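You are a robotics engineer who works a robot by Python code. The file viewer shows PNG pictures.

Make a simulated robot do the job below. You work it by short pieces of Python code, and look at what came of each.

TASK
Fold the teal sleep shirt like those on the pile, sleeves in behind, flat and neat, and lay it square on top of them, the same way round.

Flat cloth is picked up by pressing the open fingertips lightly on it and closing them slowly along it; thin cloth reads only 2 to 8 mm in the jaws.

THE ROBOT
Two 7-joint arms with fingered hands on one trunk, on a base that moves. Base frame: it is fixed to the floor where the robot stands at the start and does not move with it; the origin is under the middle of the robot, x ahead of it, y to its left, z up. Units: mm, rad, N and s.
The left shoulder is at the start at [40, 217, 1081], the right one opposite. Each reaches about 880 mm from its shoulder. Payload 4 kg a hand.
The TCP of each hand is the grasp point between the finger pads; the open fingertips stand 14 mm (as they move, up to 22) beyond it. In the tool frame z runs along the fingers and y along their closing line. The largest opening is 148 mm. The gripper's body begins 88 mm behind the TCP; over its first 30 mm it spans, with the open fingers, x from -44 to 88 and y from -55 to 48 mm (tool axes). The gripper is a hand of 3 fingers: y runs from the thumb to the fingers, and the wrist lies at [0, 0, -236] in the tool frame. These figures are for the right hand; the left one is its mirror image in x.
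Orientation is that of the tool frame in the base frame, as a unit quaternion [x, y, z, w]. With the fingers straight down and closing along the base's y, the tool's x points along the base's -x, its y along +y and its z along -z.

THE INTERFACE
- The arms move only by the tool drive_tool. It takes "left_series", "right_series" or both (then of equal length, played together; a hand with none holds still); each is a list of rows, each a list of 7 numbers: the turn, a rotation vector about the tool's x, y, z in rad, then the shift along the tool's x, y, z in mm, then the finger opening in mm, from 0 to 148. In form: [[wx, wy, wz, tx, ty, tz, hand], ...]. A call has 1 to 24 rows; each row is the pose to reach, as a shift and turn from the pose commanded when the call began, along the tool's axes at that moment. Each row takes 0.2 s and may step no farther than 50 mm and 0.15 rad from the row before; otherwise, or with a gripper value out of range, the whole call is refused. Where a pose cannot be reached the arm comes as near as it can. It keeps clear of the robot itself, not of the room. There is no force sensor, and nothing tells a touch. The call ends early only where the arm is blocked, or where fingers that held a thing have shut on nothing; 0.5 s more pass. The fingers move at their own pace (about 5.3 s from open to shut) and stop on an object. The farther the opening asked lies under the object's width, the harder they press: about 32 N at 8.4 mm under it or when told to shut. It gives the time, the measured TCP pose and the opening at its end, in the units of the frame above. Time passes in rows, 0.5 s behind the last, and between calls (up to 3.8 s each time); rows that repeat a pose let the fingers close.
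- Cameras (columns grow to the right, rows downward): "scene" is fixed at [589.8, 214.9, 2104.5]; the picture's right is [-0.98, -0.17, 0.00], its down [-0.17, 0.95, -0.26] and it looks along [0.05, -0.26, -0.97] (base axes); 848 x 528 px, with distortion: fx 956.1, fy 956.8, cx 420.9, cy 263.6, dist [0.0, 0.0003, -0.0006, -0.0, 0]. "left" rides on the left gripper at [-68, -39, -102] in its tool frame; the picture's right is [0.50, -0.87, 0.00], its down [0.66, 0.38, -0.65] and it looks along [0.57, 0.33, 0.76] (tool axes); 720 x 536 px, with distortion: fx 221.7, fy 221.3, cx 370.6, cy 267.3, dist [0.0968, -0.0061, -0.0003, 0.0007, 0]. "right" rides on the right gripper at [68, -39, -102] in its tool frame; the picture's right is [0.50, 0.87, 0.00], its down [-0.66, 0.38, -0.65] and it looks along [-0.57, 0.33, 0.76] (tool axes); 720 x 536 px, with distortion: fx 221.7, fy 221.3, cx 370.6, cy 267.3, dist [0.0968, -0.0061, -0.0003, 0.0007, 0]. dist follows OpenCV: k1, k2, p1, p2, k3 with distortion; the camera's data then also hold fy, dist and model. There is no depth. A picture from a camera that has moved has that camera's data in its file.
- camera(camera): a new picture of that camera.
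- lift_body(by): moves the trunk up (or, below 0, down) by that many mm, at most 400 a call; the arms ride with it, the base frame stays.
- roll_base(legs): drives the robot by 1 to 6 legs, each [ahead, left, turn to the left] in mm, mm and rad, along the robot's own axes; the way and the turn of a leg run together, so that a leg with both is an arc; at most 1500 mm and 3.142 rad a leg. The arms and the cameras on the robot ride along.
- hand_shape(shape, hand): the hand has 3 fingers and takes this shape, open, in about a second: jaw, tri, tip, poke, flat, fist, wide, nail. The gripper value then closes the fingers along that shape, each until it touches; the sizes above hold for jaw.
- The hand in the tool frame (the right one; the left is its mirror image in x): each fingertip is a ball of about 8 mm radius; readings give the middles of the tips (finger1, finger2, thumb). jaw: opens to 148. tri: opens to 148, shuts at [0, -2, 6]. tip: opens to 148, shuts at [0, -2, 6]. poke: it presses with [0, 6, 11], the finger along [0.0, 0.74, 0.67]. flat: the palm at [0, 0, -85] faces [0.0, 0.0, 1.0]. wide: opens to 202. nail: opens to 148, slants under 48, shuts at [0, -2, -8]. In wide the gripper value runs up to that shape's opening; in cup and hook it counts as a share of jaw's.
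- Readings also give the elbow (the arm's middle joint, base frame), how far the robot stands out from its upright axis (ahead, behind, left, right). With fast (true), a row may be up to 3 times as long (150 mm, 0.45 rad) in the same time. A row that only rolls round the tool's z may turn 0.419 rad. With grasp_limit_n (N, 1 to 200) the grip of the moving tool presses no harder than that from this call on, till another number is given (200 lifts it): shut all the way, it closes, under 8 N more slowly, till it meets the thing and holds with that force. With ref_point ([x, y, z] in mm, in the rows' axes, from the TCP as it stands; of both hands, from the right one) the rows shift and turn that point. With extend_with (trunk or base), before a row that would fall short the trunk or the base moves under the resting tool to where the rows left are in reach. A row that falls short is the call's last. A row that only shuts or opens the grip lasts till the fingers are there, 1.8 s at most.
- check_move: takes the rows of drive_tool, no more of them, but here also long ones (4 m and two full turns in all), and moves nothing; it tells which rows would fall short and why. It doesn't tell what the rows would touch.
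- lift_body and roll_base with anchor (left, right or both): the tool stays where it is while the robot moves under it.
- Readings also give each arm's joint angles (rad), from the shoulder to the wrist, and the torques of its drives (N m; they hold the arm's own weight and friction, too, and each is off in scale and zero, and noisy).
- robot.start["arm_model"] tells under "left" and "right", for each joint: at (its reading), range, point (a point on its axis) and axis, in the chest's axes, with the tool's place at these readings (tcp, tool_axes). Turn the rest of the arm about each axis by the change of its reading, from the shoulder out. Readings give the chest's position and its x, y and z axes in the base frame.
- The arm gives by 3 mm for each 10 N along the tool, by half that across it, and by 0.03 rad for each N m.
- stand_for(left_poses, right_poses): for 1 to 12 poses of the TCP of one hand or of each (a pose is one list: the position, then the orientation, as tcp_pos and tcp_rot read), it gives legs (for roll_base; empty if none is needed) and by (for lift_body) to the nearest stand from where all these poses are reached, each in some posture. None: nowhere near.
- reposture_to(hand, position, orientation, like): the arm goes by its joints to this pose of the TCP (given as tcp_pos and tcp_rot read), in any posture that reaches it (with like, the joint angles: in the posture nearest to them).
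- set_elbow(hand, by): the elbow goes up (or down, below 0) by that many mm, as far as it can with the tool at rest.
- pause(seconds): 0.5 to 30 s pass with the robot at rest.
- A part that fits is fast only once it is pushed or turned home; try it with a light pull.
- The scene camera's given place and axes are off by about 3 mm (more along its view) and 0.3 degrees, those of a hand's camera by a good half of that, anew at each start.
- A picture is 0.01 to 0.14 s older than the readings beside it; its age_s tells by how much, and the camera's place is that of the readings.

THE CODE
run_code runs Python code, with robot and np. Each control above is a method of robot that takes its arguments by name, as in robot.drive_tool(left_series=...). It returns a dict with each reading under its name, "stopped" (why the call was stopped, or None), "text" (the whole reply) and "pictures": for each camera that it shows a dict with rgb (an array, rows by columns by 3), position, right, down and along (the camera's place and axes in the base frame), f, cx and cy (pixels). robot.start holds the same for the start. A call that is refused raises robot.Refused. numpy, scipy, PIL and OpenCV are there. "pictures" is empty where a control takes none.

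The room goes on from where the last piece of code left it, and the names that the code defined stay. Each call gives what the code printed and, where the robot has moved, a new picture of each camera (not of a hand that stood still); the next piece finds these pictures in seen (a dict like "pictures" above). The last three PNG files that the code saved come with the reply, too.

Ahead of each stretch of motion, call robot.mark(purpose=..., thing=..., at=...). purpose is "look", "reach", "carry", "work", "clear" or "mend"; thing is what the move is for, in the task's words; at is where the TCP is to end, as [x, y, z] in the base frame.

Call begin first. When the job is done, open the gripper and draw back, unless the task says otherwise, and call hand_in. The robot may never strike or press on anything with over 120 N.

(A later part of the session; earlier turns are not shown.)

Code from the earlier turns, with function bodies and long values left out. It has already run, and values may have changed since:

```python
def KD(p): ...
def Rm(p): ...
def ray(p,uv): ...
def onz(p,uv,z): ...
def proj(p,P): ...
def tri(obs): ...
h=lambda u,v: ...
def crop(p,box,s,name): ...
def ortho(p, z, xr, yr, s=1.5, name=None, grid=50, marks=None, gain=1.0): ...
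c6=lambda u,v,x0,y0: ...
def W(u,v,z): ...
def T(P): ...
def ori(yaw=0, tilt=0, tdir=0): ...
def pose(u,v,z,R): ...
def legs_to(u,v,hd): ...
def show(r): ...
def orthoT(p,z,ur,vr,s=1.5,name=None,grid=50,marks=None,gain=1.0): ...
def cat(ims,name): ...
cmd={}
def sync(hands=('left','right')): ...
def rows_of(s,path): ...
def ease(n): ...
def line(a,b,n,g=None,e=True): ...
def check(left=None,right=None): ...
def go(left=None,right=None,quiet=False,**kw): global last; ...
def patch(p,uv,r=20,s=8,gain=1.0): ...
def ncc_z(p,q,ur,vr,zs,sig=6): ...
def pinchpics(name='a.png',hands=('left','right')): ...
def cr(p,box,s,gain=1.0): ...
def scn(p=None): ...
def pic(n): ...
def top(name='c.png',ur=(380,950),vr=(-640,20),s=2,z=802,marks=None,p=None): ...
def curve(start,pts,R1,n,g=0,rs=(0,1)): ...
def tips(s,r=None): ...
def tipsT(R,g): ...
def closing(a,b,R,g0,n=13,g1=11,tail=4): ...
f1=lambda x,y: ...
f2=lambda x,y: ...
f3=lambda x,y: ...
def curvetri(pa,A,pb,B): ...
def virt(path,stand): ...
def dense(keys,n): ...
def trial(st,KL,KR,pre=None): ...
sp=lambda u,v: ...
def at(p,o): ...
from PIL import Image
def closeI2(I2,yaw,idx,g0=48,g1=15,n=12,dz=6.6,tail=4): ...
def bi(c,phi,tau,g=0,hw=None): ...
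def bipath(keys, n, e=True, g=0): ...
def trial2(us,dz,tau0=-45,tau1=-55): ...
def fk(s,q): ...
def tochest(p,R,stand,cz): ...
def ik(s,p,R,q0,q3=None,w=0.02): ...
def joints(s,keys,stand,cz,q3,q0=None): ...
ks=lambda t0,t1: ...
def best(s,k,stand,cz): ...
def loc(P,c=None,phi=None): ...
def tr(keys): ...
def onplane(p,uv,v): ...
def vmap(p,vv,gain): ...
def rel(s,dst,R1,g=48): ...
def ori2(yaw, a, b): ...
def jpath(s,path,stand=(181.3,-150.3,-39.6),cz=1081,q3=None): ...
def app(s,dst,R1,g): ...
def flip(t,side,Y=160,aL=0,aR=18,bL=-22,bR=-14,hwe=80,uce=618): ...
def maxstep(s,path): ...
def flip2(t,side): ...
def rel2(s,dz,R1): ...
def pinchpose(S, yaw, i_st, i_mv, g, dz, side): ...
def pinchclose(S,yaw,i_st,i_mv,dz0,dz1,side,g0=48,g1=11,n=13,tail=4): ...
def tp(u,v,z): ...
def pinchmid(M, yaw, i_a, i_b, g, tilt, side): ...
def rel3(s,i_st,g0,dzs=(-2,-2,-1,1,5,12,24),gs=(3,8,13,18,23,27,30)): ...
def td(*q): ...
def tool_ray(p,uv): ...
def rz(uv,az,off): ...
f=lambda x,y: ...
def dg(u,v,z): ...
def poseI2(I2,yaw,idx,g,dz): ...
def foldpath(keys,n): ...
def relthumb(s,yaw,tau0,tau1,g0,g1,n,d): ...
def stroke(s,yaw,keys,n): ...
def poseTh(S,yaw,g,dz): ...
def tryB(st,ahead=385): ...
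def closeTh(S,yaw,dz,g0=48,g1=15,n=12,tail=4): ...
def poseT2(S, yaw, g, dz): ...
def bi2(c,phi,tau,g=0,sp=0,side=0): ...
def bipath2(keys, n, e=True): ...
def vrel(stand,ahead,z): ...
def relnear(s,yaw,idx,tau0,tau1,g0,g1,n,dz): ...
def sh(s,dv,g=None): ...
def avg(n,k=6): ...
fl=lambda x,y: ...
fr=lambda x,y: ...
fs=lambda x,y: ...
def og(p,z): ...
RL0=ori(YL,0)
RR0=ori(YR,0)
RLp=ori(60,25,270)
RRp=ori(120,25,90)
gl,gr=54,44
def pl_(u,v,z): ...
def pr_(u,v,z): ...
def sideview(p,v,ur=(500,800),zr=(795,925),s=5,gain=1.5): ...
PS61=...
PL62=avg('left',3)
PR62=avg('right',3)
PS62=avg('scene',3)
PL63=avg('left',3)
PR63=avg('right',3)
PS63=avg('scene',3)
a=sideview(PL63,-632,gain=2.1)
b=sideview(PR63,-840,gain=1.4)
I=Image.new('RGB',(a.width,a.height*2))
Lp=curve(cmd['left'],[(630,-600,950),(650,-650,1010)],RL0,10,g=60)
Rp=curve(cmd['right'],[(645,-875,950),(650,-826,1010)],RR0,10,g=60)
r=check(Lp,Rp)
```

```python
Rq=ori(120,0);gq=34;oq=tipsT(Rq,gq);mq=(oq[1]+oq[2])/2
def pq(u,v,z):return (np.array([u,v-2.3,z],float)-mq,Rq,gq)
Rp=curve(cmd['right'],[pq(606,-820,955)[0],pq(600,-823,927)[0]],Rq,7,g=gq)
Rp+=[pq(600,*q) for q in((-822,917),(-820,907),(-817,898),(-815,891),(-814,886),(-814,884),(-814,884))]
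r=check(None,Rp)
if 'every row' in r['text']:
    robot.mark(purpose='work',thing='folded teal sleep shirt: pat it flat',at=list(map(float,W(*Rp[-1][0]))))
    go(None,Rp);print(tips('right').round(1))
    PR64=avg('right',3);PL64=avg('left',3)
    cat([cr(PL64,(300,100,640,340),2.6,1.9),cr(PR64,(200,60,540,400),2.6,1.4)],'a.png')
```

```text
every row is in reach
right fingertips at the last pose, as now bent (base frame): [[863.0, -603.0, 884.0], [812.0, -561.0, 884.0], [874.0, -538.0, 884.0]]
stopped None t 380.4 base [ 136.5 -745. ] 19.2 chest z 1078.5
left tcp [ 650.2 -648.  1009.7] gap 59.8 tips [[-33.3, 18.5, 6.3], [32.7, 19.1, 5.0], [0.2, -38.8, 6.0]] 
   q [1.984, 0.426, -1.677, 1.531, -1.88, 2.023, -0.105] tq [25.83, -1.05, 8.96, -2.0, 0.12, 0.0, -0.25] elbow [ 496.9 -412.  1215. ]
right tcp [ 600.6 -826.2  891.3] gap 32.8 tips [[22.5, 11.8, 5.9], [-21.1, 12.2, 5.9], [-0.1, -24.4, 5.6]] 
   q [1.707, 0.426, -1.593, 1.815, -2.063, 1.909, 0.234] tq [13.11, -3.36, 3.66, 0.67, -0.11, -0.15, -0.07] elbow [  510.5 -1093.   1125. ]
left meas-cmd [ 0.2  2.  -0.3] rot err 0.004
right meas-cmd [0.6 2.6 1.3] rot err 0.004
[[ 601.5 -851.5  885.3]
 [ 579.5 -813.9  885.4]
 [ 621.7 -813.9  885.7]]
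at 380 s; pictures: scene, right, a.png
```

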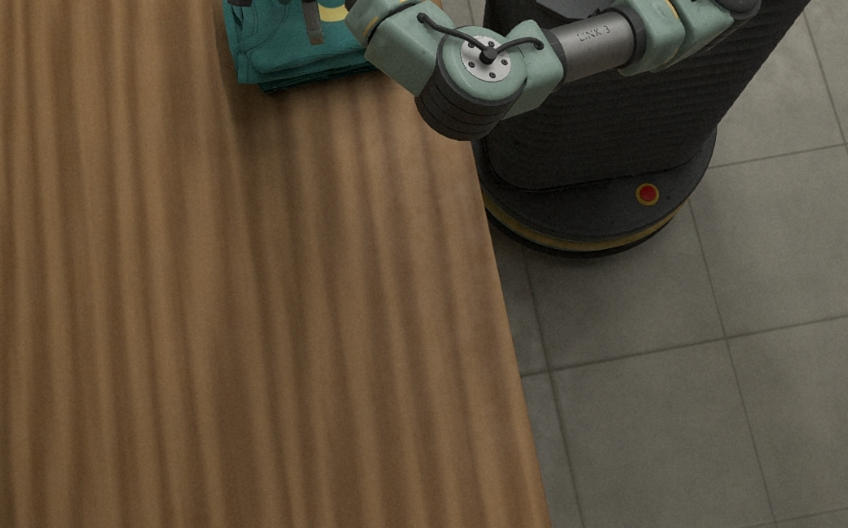

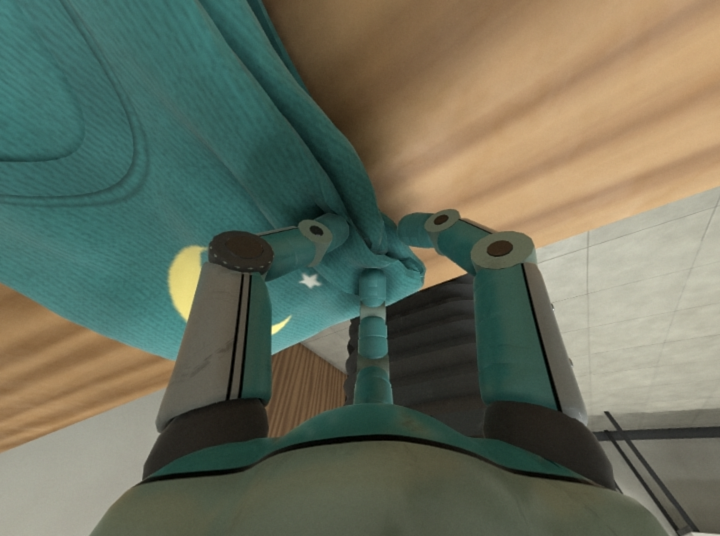

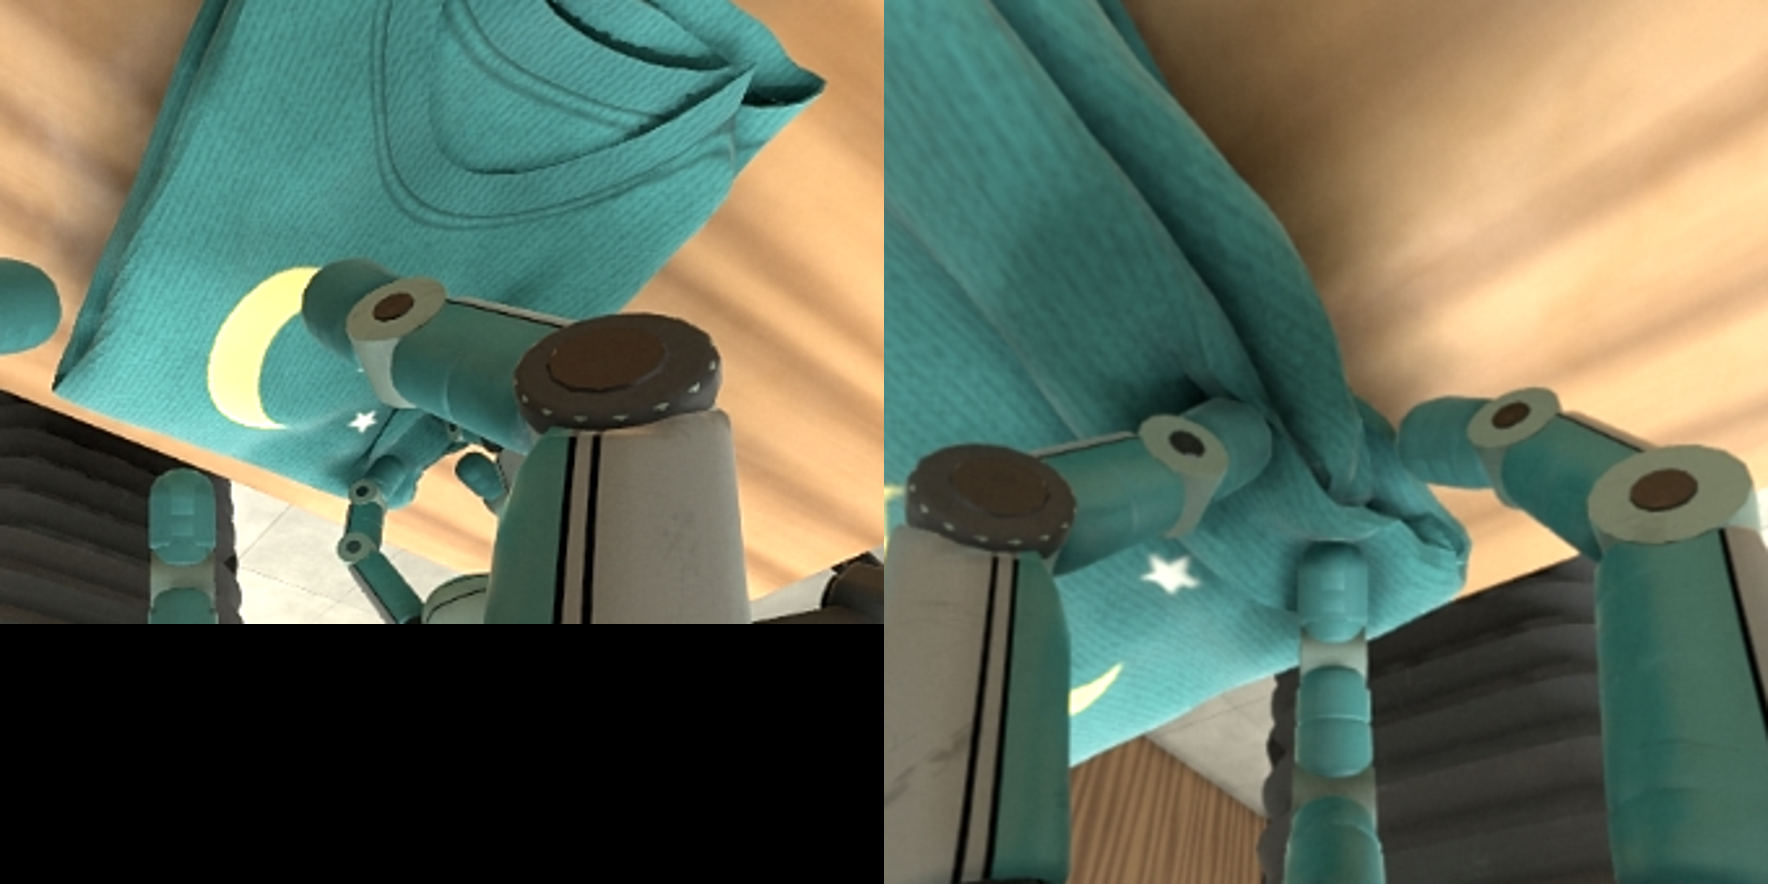

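```python
robot.mark(purpose="clear",thing="teal sleep shirt",at=list(map(float,W(630,-826,1010))))
a=cmd['right']
Rp=curve(a,[(600,-831,915),(610,-830,965),(630,-826,1010)],a[1],7,g=34)
Rp=[(p,R,34 if i<3 else 60) for i,(p,R,g) in enumerate(Rp)]
for p in Rp: print(np.round(p[0],1),p[2])
r=check(None,Rp)
if 'every row' in r['text']:
    go(None,Rp)
pl=avg('left');pr=avg('right');ps=avg('scene')
orthoT(pl,880,(490,810),(-880,-590),3,'a.png')
orthoT(pr,880,(490,810),(-880,-590),3,'b.png')
top('c.png',(470,830),(-900,-570),3,885,p=ps)
```

```text
[ 599.8 -829.9  900.7] 34
[ 600.2 -831.2  918.6] 34
[ 603.3 -831.3  940.7] 34
[ 609.5 -830.1  963.6] 60
[ 617.6 -828.5  984.2] 60
[ 625.2 -826.9 1000.3] 60
[ 630. -826. 1010.] 60
every row is in reach
right fingertips at the last pose, as now bent (base frame): [[886.0, -577.0, 1004.0], [853.0, -550.0, 1004.0], [893.0, -535.0, 1004.0]]
stopped None t 382.3 base [ 136.5 -745. ] 19.2 chest z 1078.5
left tcp [ 650.2 -648.  1009.7] gap 59.8 tips [[-33.3, 18.5, 6.3], [32.7, 19.1, 5.0], [0.2, -38.8, 6.0]] 
   q [1.984, 0.426, -1.677, 1.531, -1.88, 2.023, -0.105] tq [25.57, -0.62, 8.91, -1.89, 0.14, 0.0, -0.25] elbow [ 496.9 -412.  1215. ]
right tcp [ 629.9 -823.  1010.5] gap 58.9 tips [[33.2, 18.8, 6.0], [-33.2, 19.1, 6.0], [0.5, -37.7, 6.5]] 
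   q [1.948, 0.358, -1.595, 1.557, -1.923, 2.07, -0.023] tq [14.57, -3.5, 3.94, -1.09, -0.14, -0.1, -0.13] elbow [  497.1 -1068.8  1208. ]
left meas-cmd [ 0.2  2.  -0.3] rot err 0.004
right meas-cmd [-0.1  3.   0.5] rot err 0.003
at 382 s; pictures: scene, right, a.png, b.png, c.png
```

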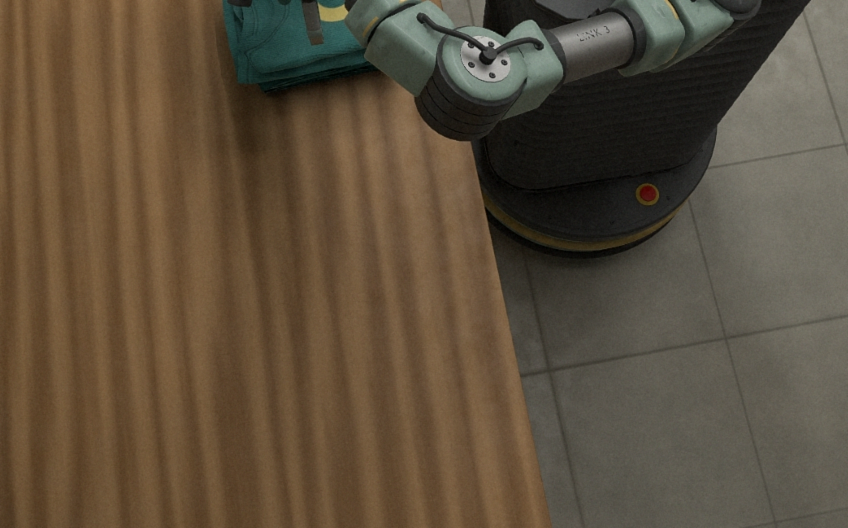

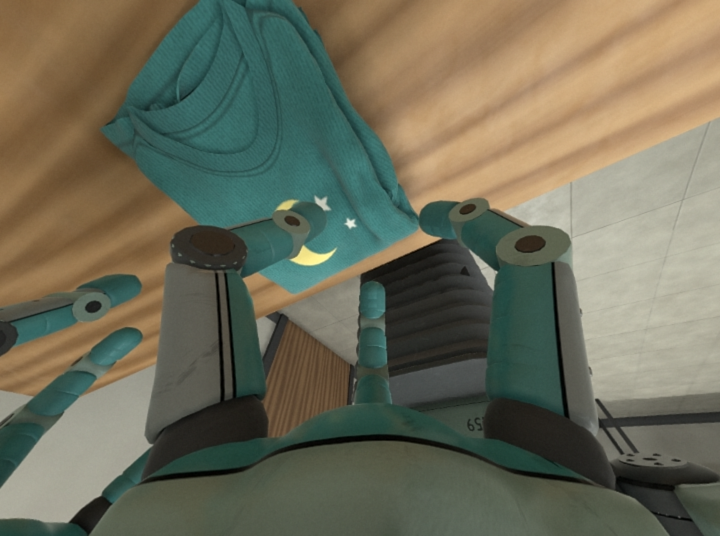

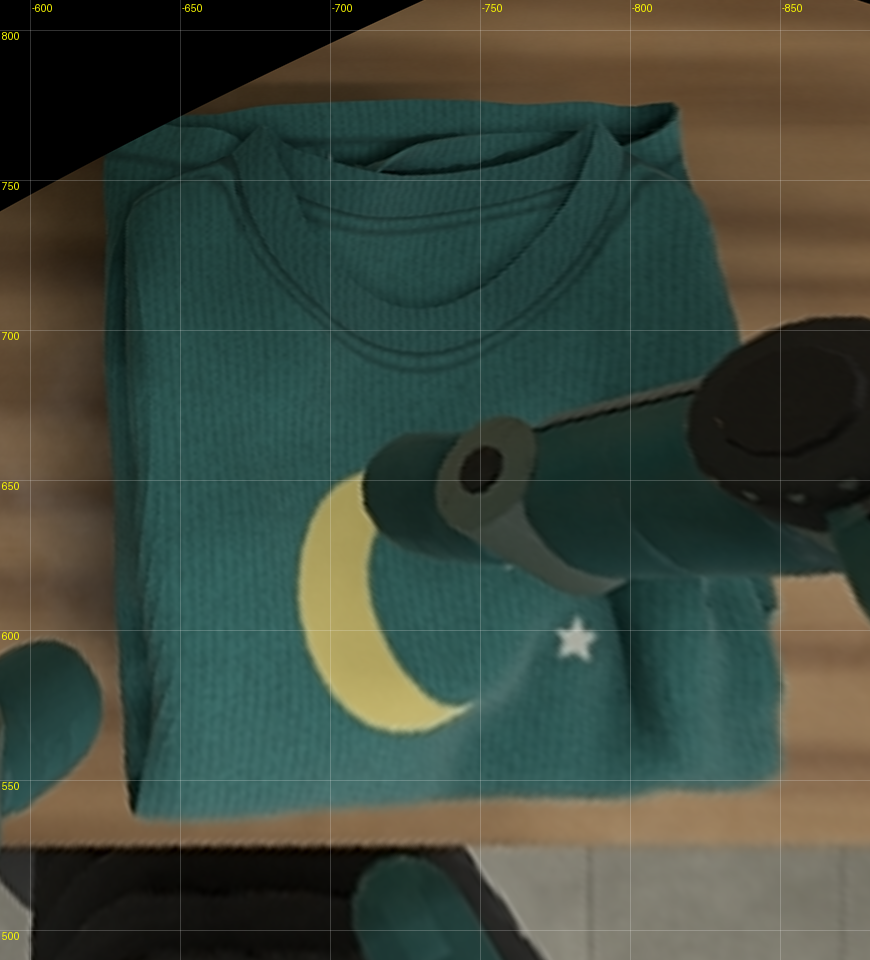

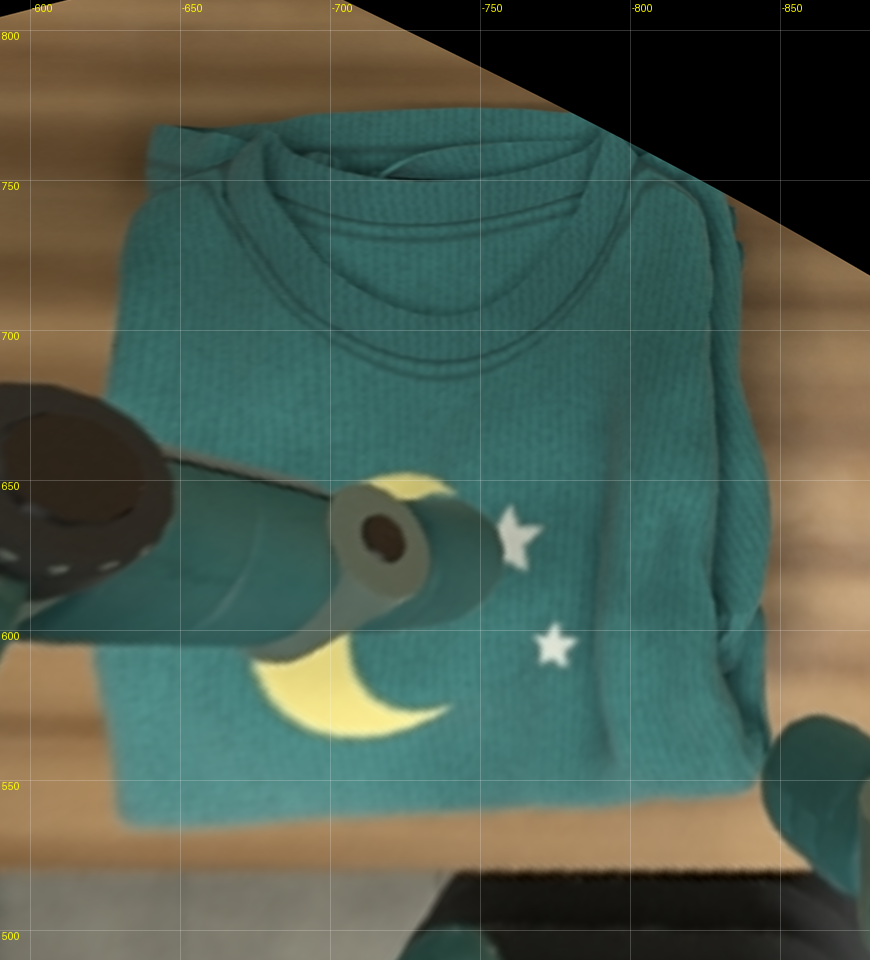

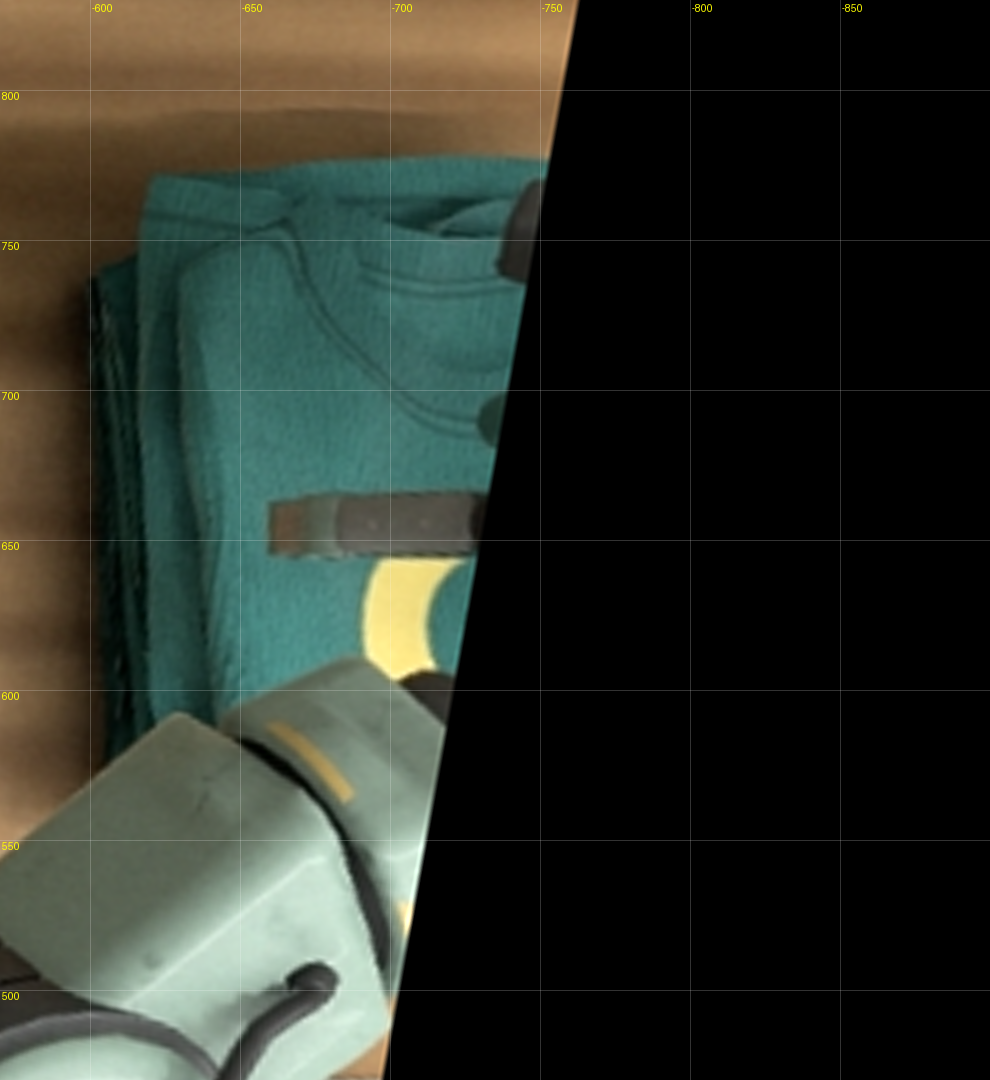

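```python
import cv2
from PIL import Image
from scipy import ndimage as ndi
print(T(pl['position']),T(pr['position']))
```

```text
[ 718.7 -610.1 1111.9] [ 696.8 -862.9 1113. ]
at 382 s; pictures: none, as the robot has not moved
```

```python
ur=(520,800);vr=(-870,-600);s=2
zs=np.arange(860,925,1.5)
def g_(p,z):
    I=np.array(orthoT(p,z,ur,vr,s,None,0)).astype('f4').mean(2)
    L=np.log(I+5)
    return ndi.gaussian_filter(L,1.0)-ndi.gaussian_filter(L,5)
C=[]
for z in zs:
    A=g_(pl,z);B=g_(pr,z)
    sg=11
    C.append(ndi.gaussian_filter(A*B,sg)/np.sqrt(ndi.gaussian_filter(A*A,sg)*ndi.gaussian_filter(B*B,sg)+1e-12))
C=np.array(C);Z=zs[C.argmax(0)];Q=C.max(0)
print('     ',' '.join('%6d'%v for v in range(-640,-841,-15)))
for u in range(770,535,-15):
    print(u,' ',' '.join(('%6.0f'%Z[int((ur[1]-u)*s),int((vr[1]-v)*s)] if Q[int((ur[1]-u)*s),int((vr[1]-v)*s)]>.5 else '     .') for v in range(-640,-841,-15)))
Image.fromarray(np.clip(pr['rgb'],0,255).astype('u1')).crop((80,0,440,310)).resize((1080,930),Image.LANCZOS).save('a.png')
Image.fromarray(np.clip(pl['rgb']*1.3,0,255).astype('u1')).crop((260,0,660,330)).resize((1100,908),Image.LANCZOS).save('b.png')
```

```text
-640   -655   -670   -685   -700   -715   -730   -745   -760   -775   -790   -805   -820   -835
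770        .      .      .      .      .      .    869    864      .      .      .      .      .      .
755        .      .      .      .      .      .      .    866    868    870      .      .      .      .
740        .      .      .    887    887      .    862    864    868      .    876      .      .      .
725        .      .      .      .      .      .    860      .      .      .      .      .      .      .
710        .      .      .      .      .    881      .    869      .      .      .      .      .      .
695        .      .      .      .      .    882      .    868    869      .      .      .      .      .
680        .      .      .      .      .      .      .    868      .      .      .      .      .      .
665        .      .      .      .      .      .      .      .      .      .      .      .      .      .
650        .      .      .      .      .      .      .      .      .      .      .      .      .      .
635        .      .      .    894      .      .      .      .      .      .      .      .      .      .
620        .      .      .      .      .      .      .      .      .      .      .      .      .      .
605        .      .      .      .      .      .      .      .      .      .      .      .      .      .
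590        .      .      .    899    900      .      .      .      .      .      .    923      .      .
575        .      .      .      .    902      .    886    886      .      .      .      .      .      .
560      912      .    911    912      .      .    884      .      .      .      .      .      .      .
545        .      .    904      .      .      .      .      .      .      .      .      .      .      .
at 382 s; pictures: a.png, b.png
```

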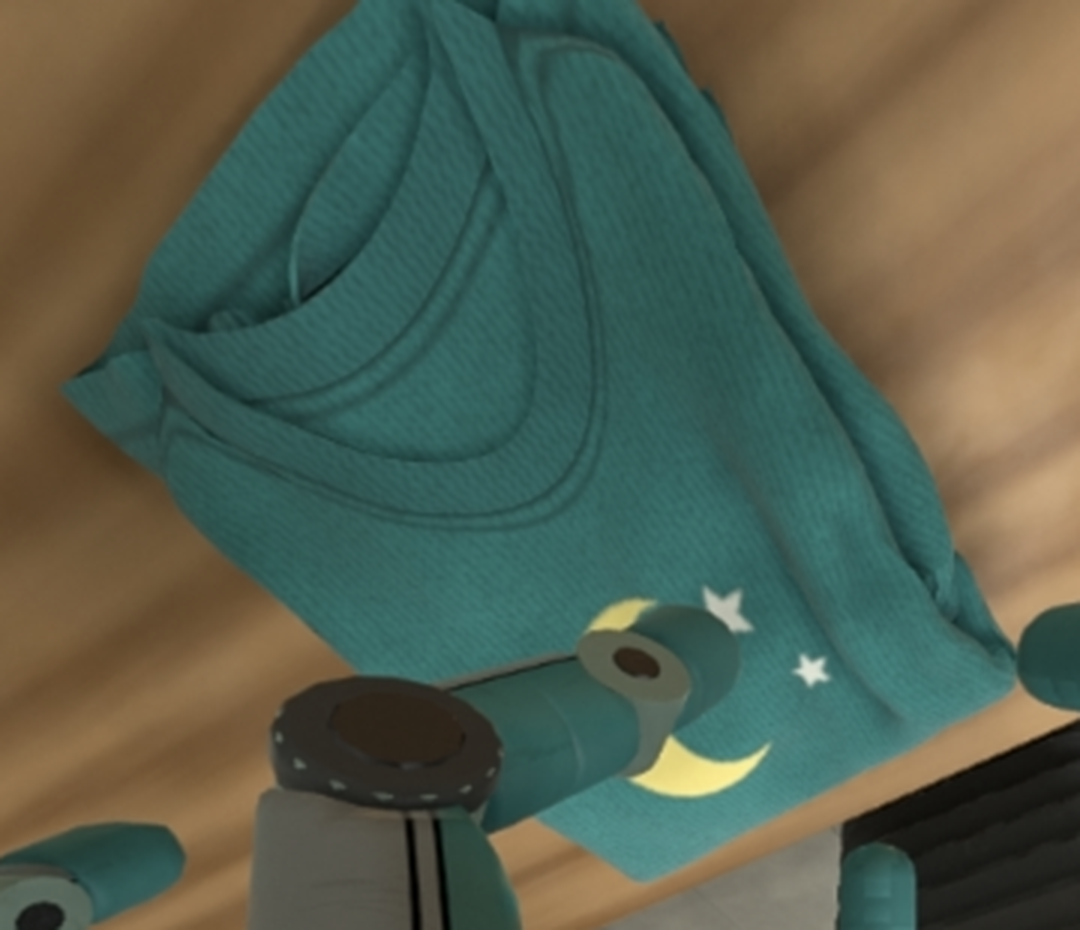

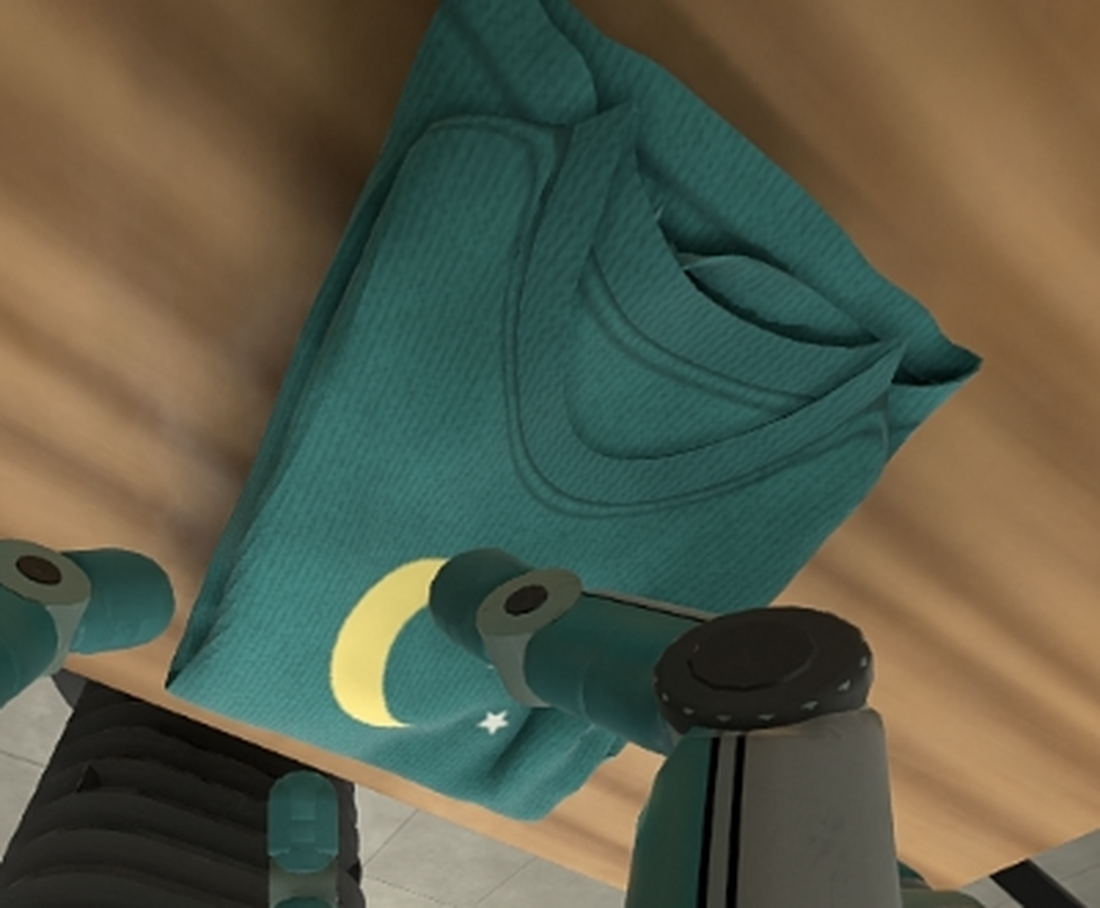

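```python
tl=(545,-540,1030);tr_=(545,-935,1030)
Lp=line(cmd['left'],(np.array(tl,float),cmd['left'][1],120),9)
Rp=line(cmd['right'],(np.array(tr_,float),cmd['right'][1],120),9)
r=check(Lp,Rp)
if 'every row' in r['text']:
    robot.mark(purpose="clear",thing="teal sleep shirt",at=list(map(float,W(*tr_))))
    go(Lp,Rp)
    pl=avg('left');pr=avg('right');ps=avg('scene')
    orthoT(pl,880,(470,830),(-900,-570),3,'a.png')
    orthoT(pr,880,(470,830),(-900,-570),3,'b.png')
    top('c.png',(470,830),(-900,-570),3,885,p=ps)
```

```text
every row is in reach
left fingertips at the last pose, as now bent (base frame): [[686.0, -279.0, 1023.0], [673.0, -344.0, 1023.0], [735.0, -322.0, 1024.0]]
right fingertips at the last pose, as now bent (base frame): [[848.0, -721.0, 1025.0], [797.0, -679.0, 1024.0], [859.0, -656.0, 1025.0]]
stopped None t 384.7 base [ 136.5 -745. ] 19.2 chest z 1078.5
left tcp [ 545.7 -537.7 1029.3] gap 118.6 tips [[-59.0, 34.1, 6.4], [58.5, 32.8, 5.7], [-0.1, -67.1, 6.4]] 
   q [2.105, 0.81, -1.644, 1.988, -1.833, 2.105, -0.052] tq [20.17, -3.06, 8.01, -2.54, 0.07, 0.12, -0.3] elbow [ 419.3 -290.5 1216. ]
right tcp [ 545.2 -932.9 1030.8] gap 119.2 tips [[57.6, 33.7, 5.9], [-59.0, 33.8, 5.2], [0.1, -66.9, 6.3]] 
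   q [2.039, 0.714, -1.56, 1.953, -1.864, 2.138, 0.0] tq [12.31, -5.11, 3.79, -1.31, -0.17, -0.1, -0.14] elbow [  431.  -1184.1  1213. ]
left meas-cmd [ 0.7  2.3 -0.7] rot err 0.006
right meas-cmd [0.2 2.1 0.8] rot err 0.004
at 385 s; pictures: scene, right, left, a.png, b.png, c.png
```

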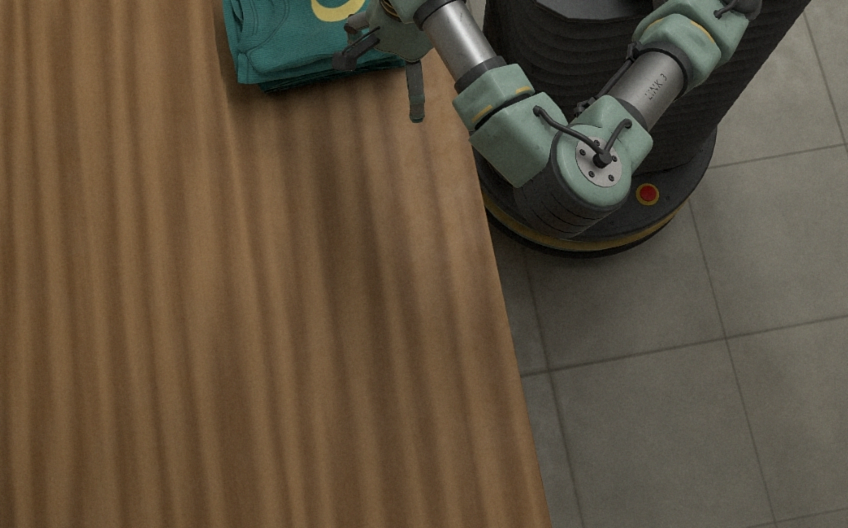

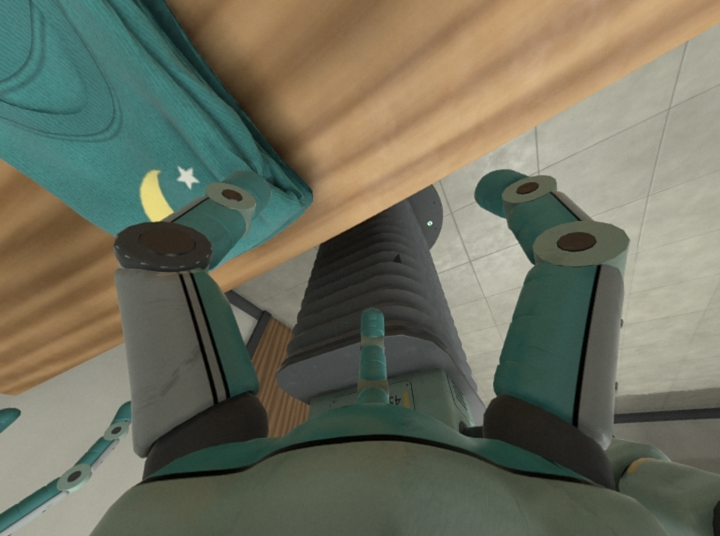

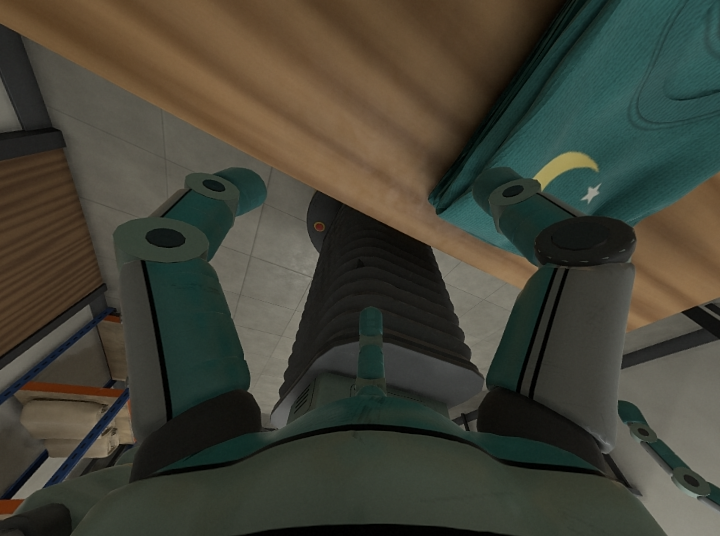

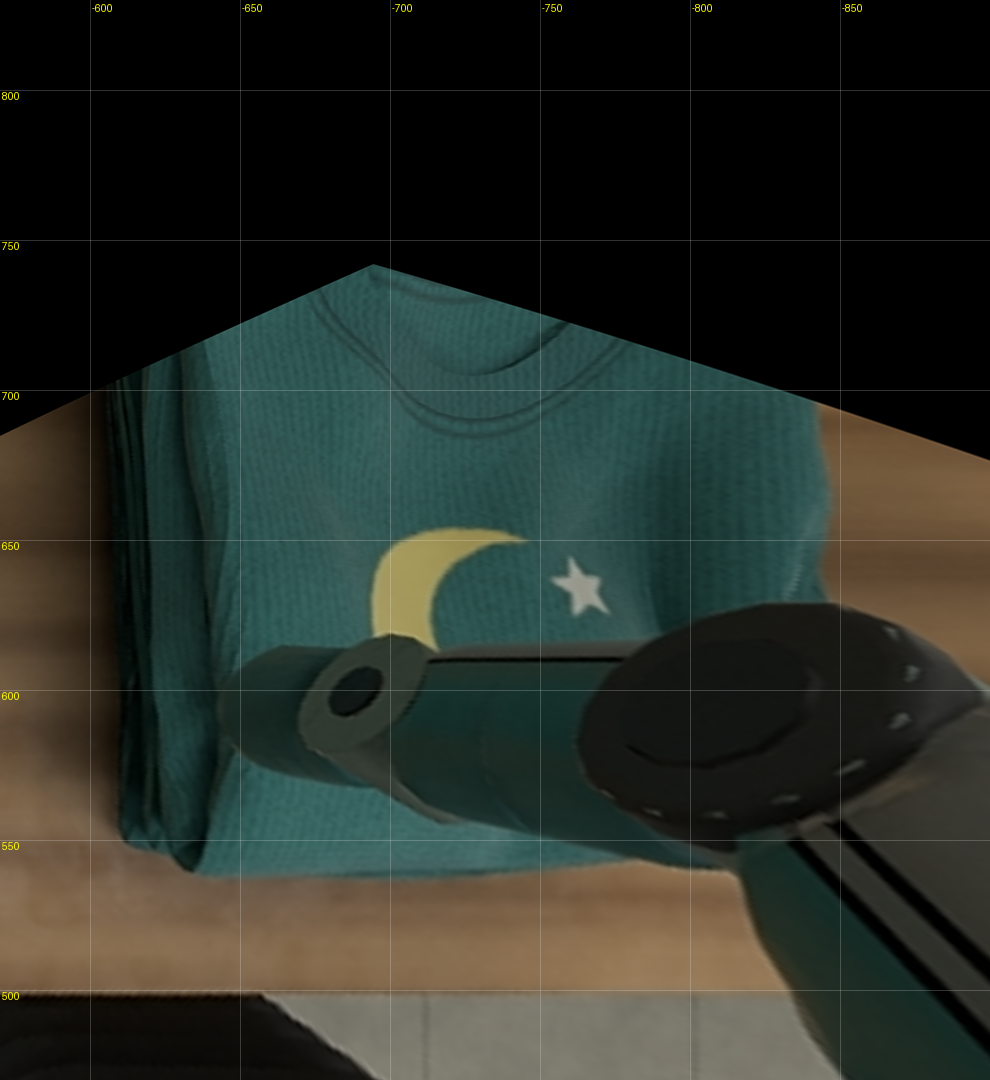

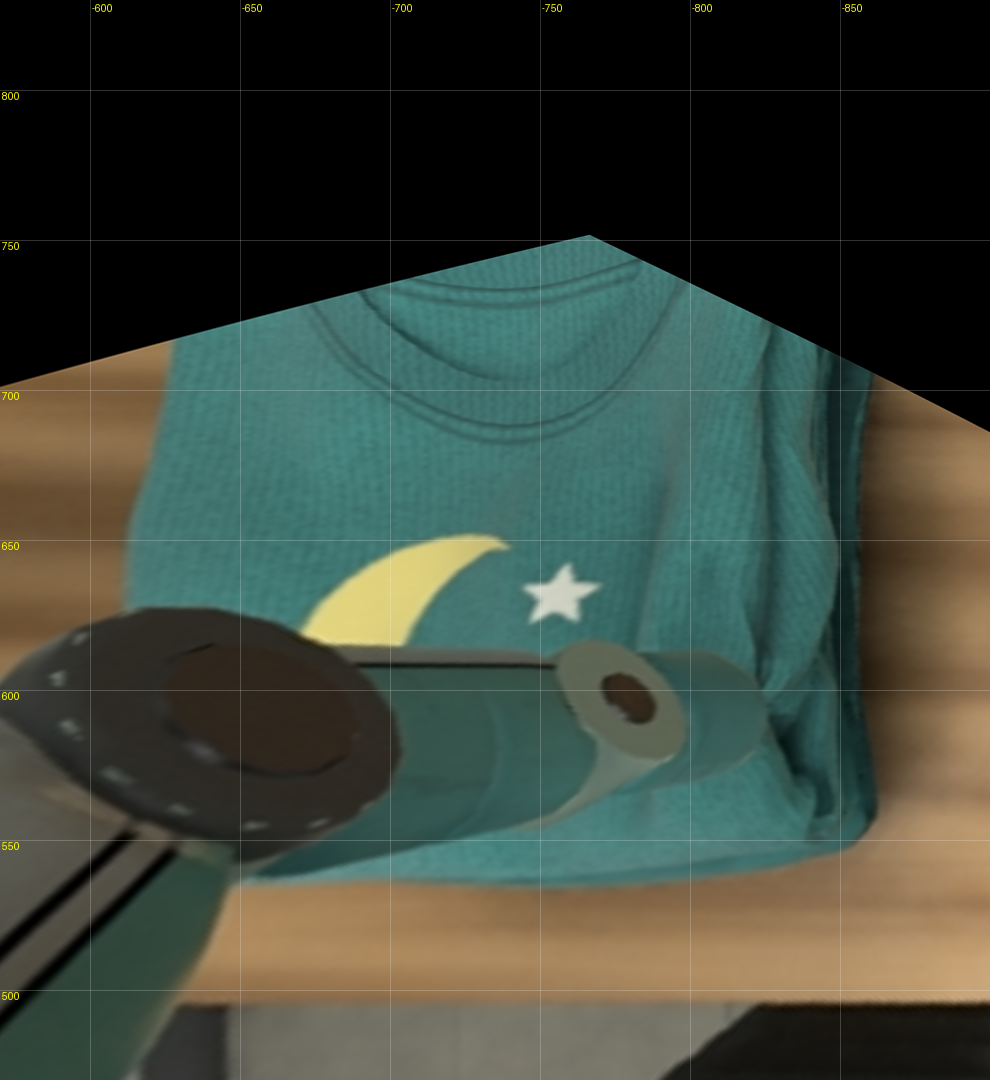

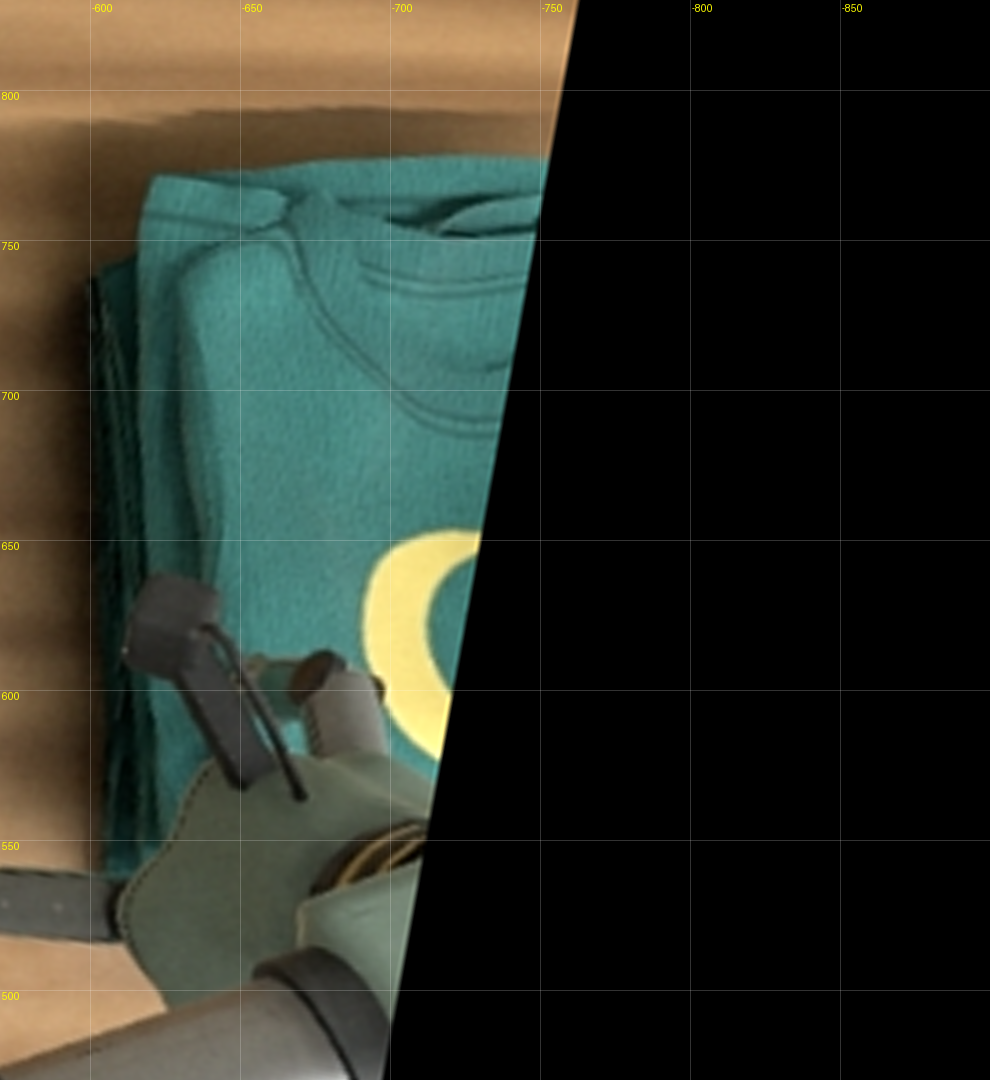

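Request:
hand_in()

```text
Handed in.
```

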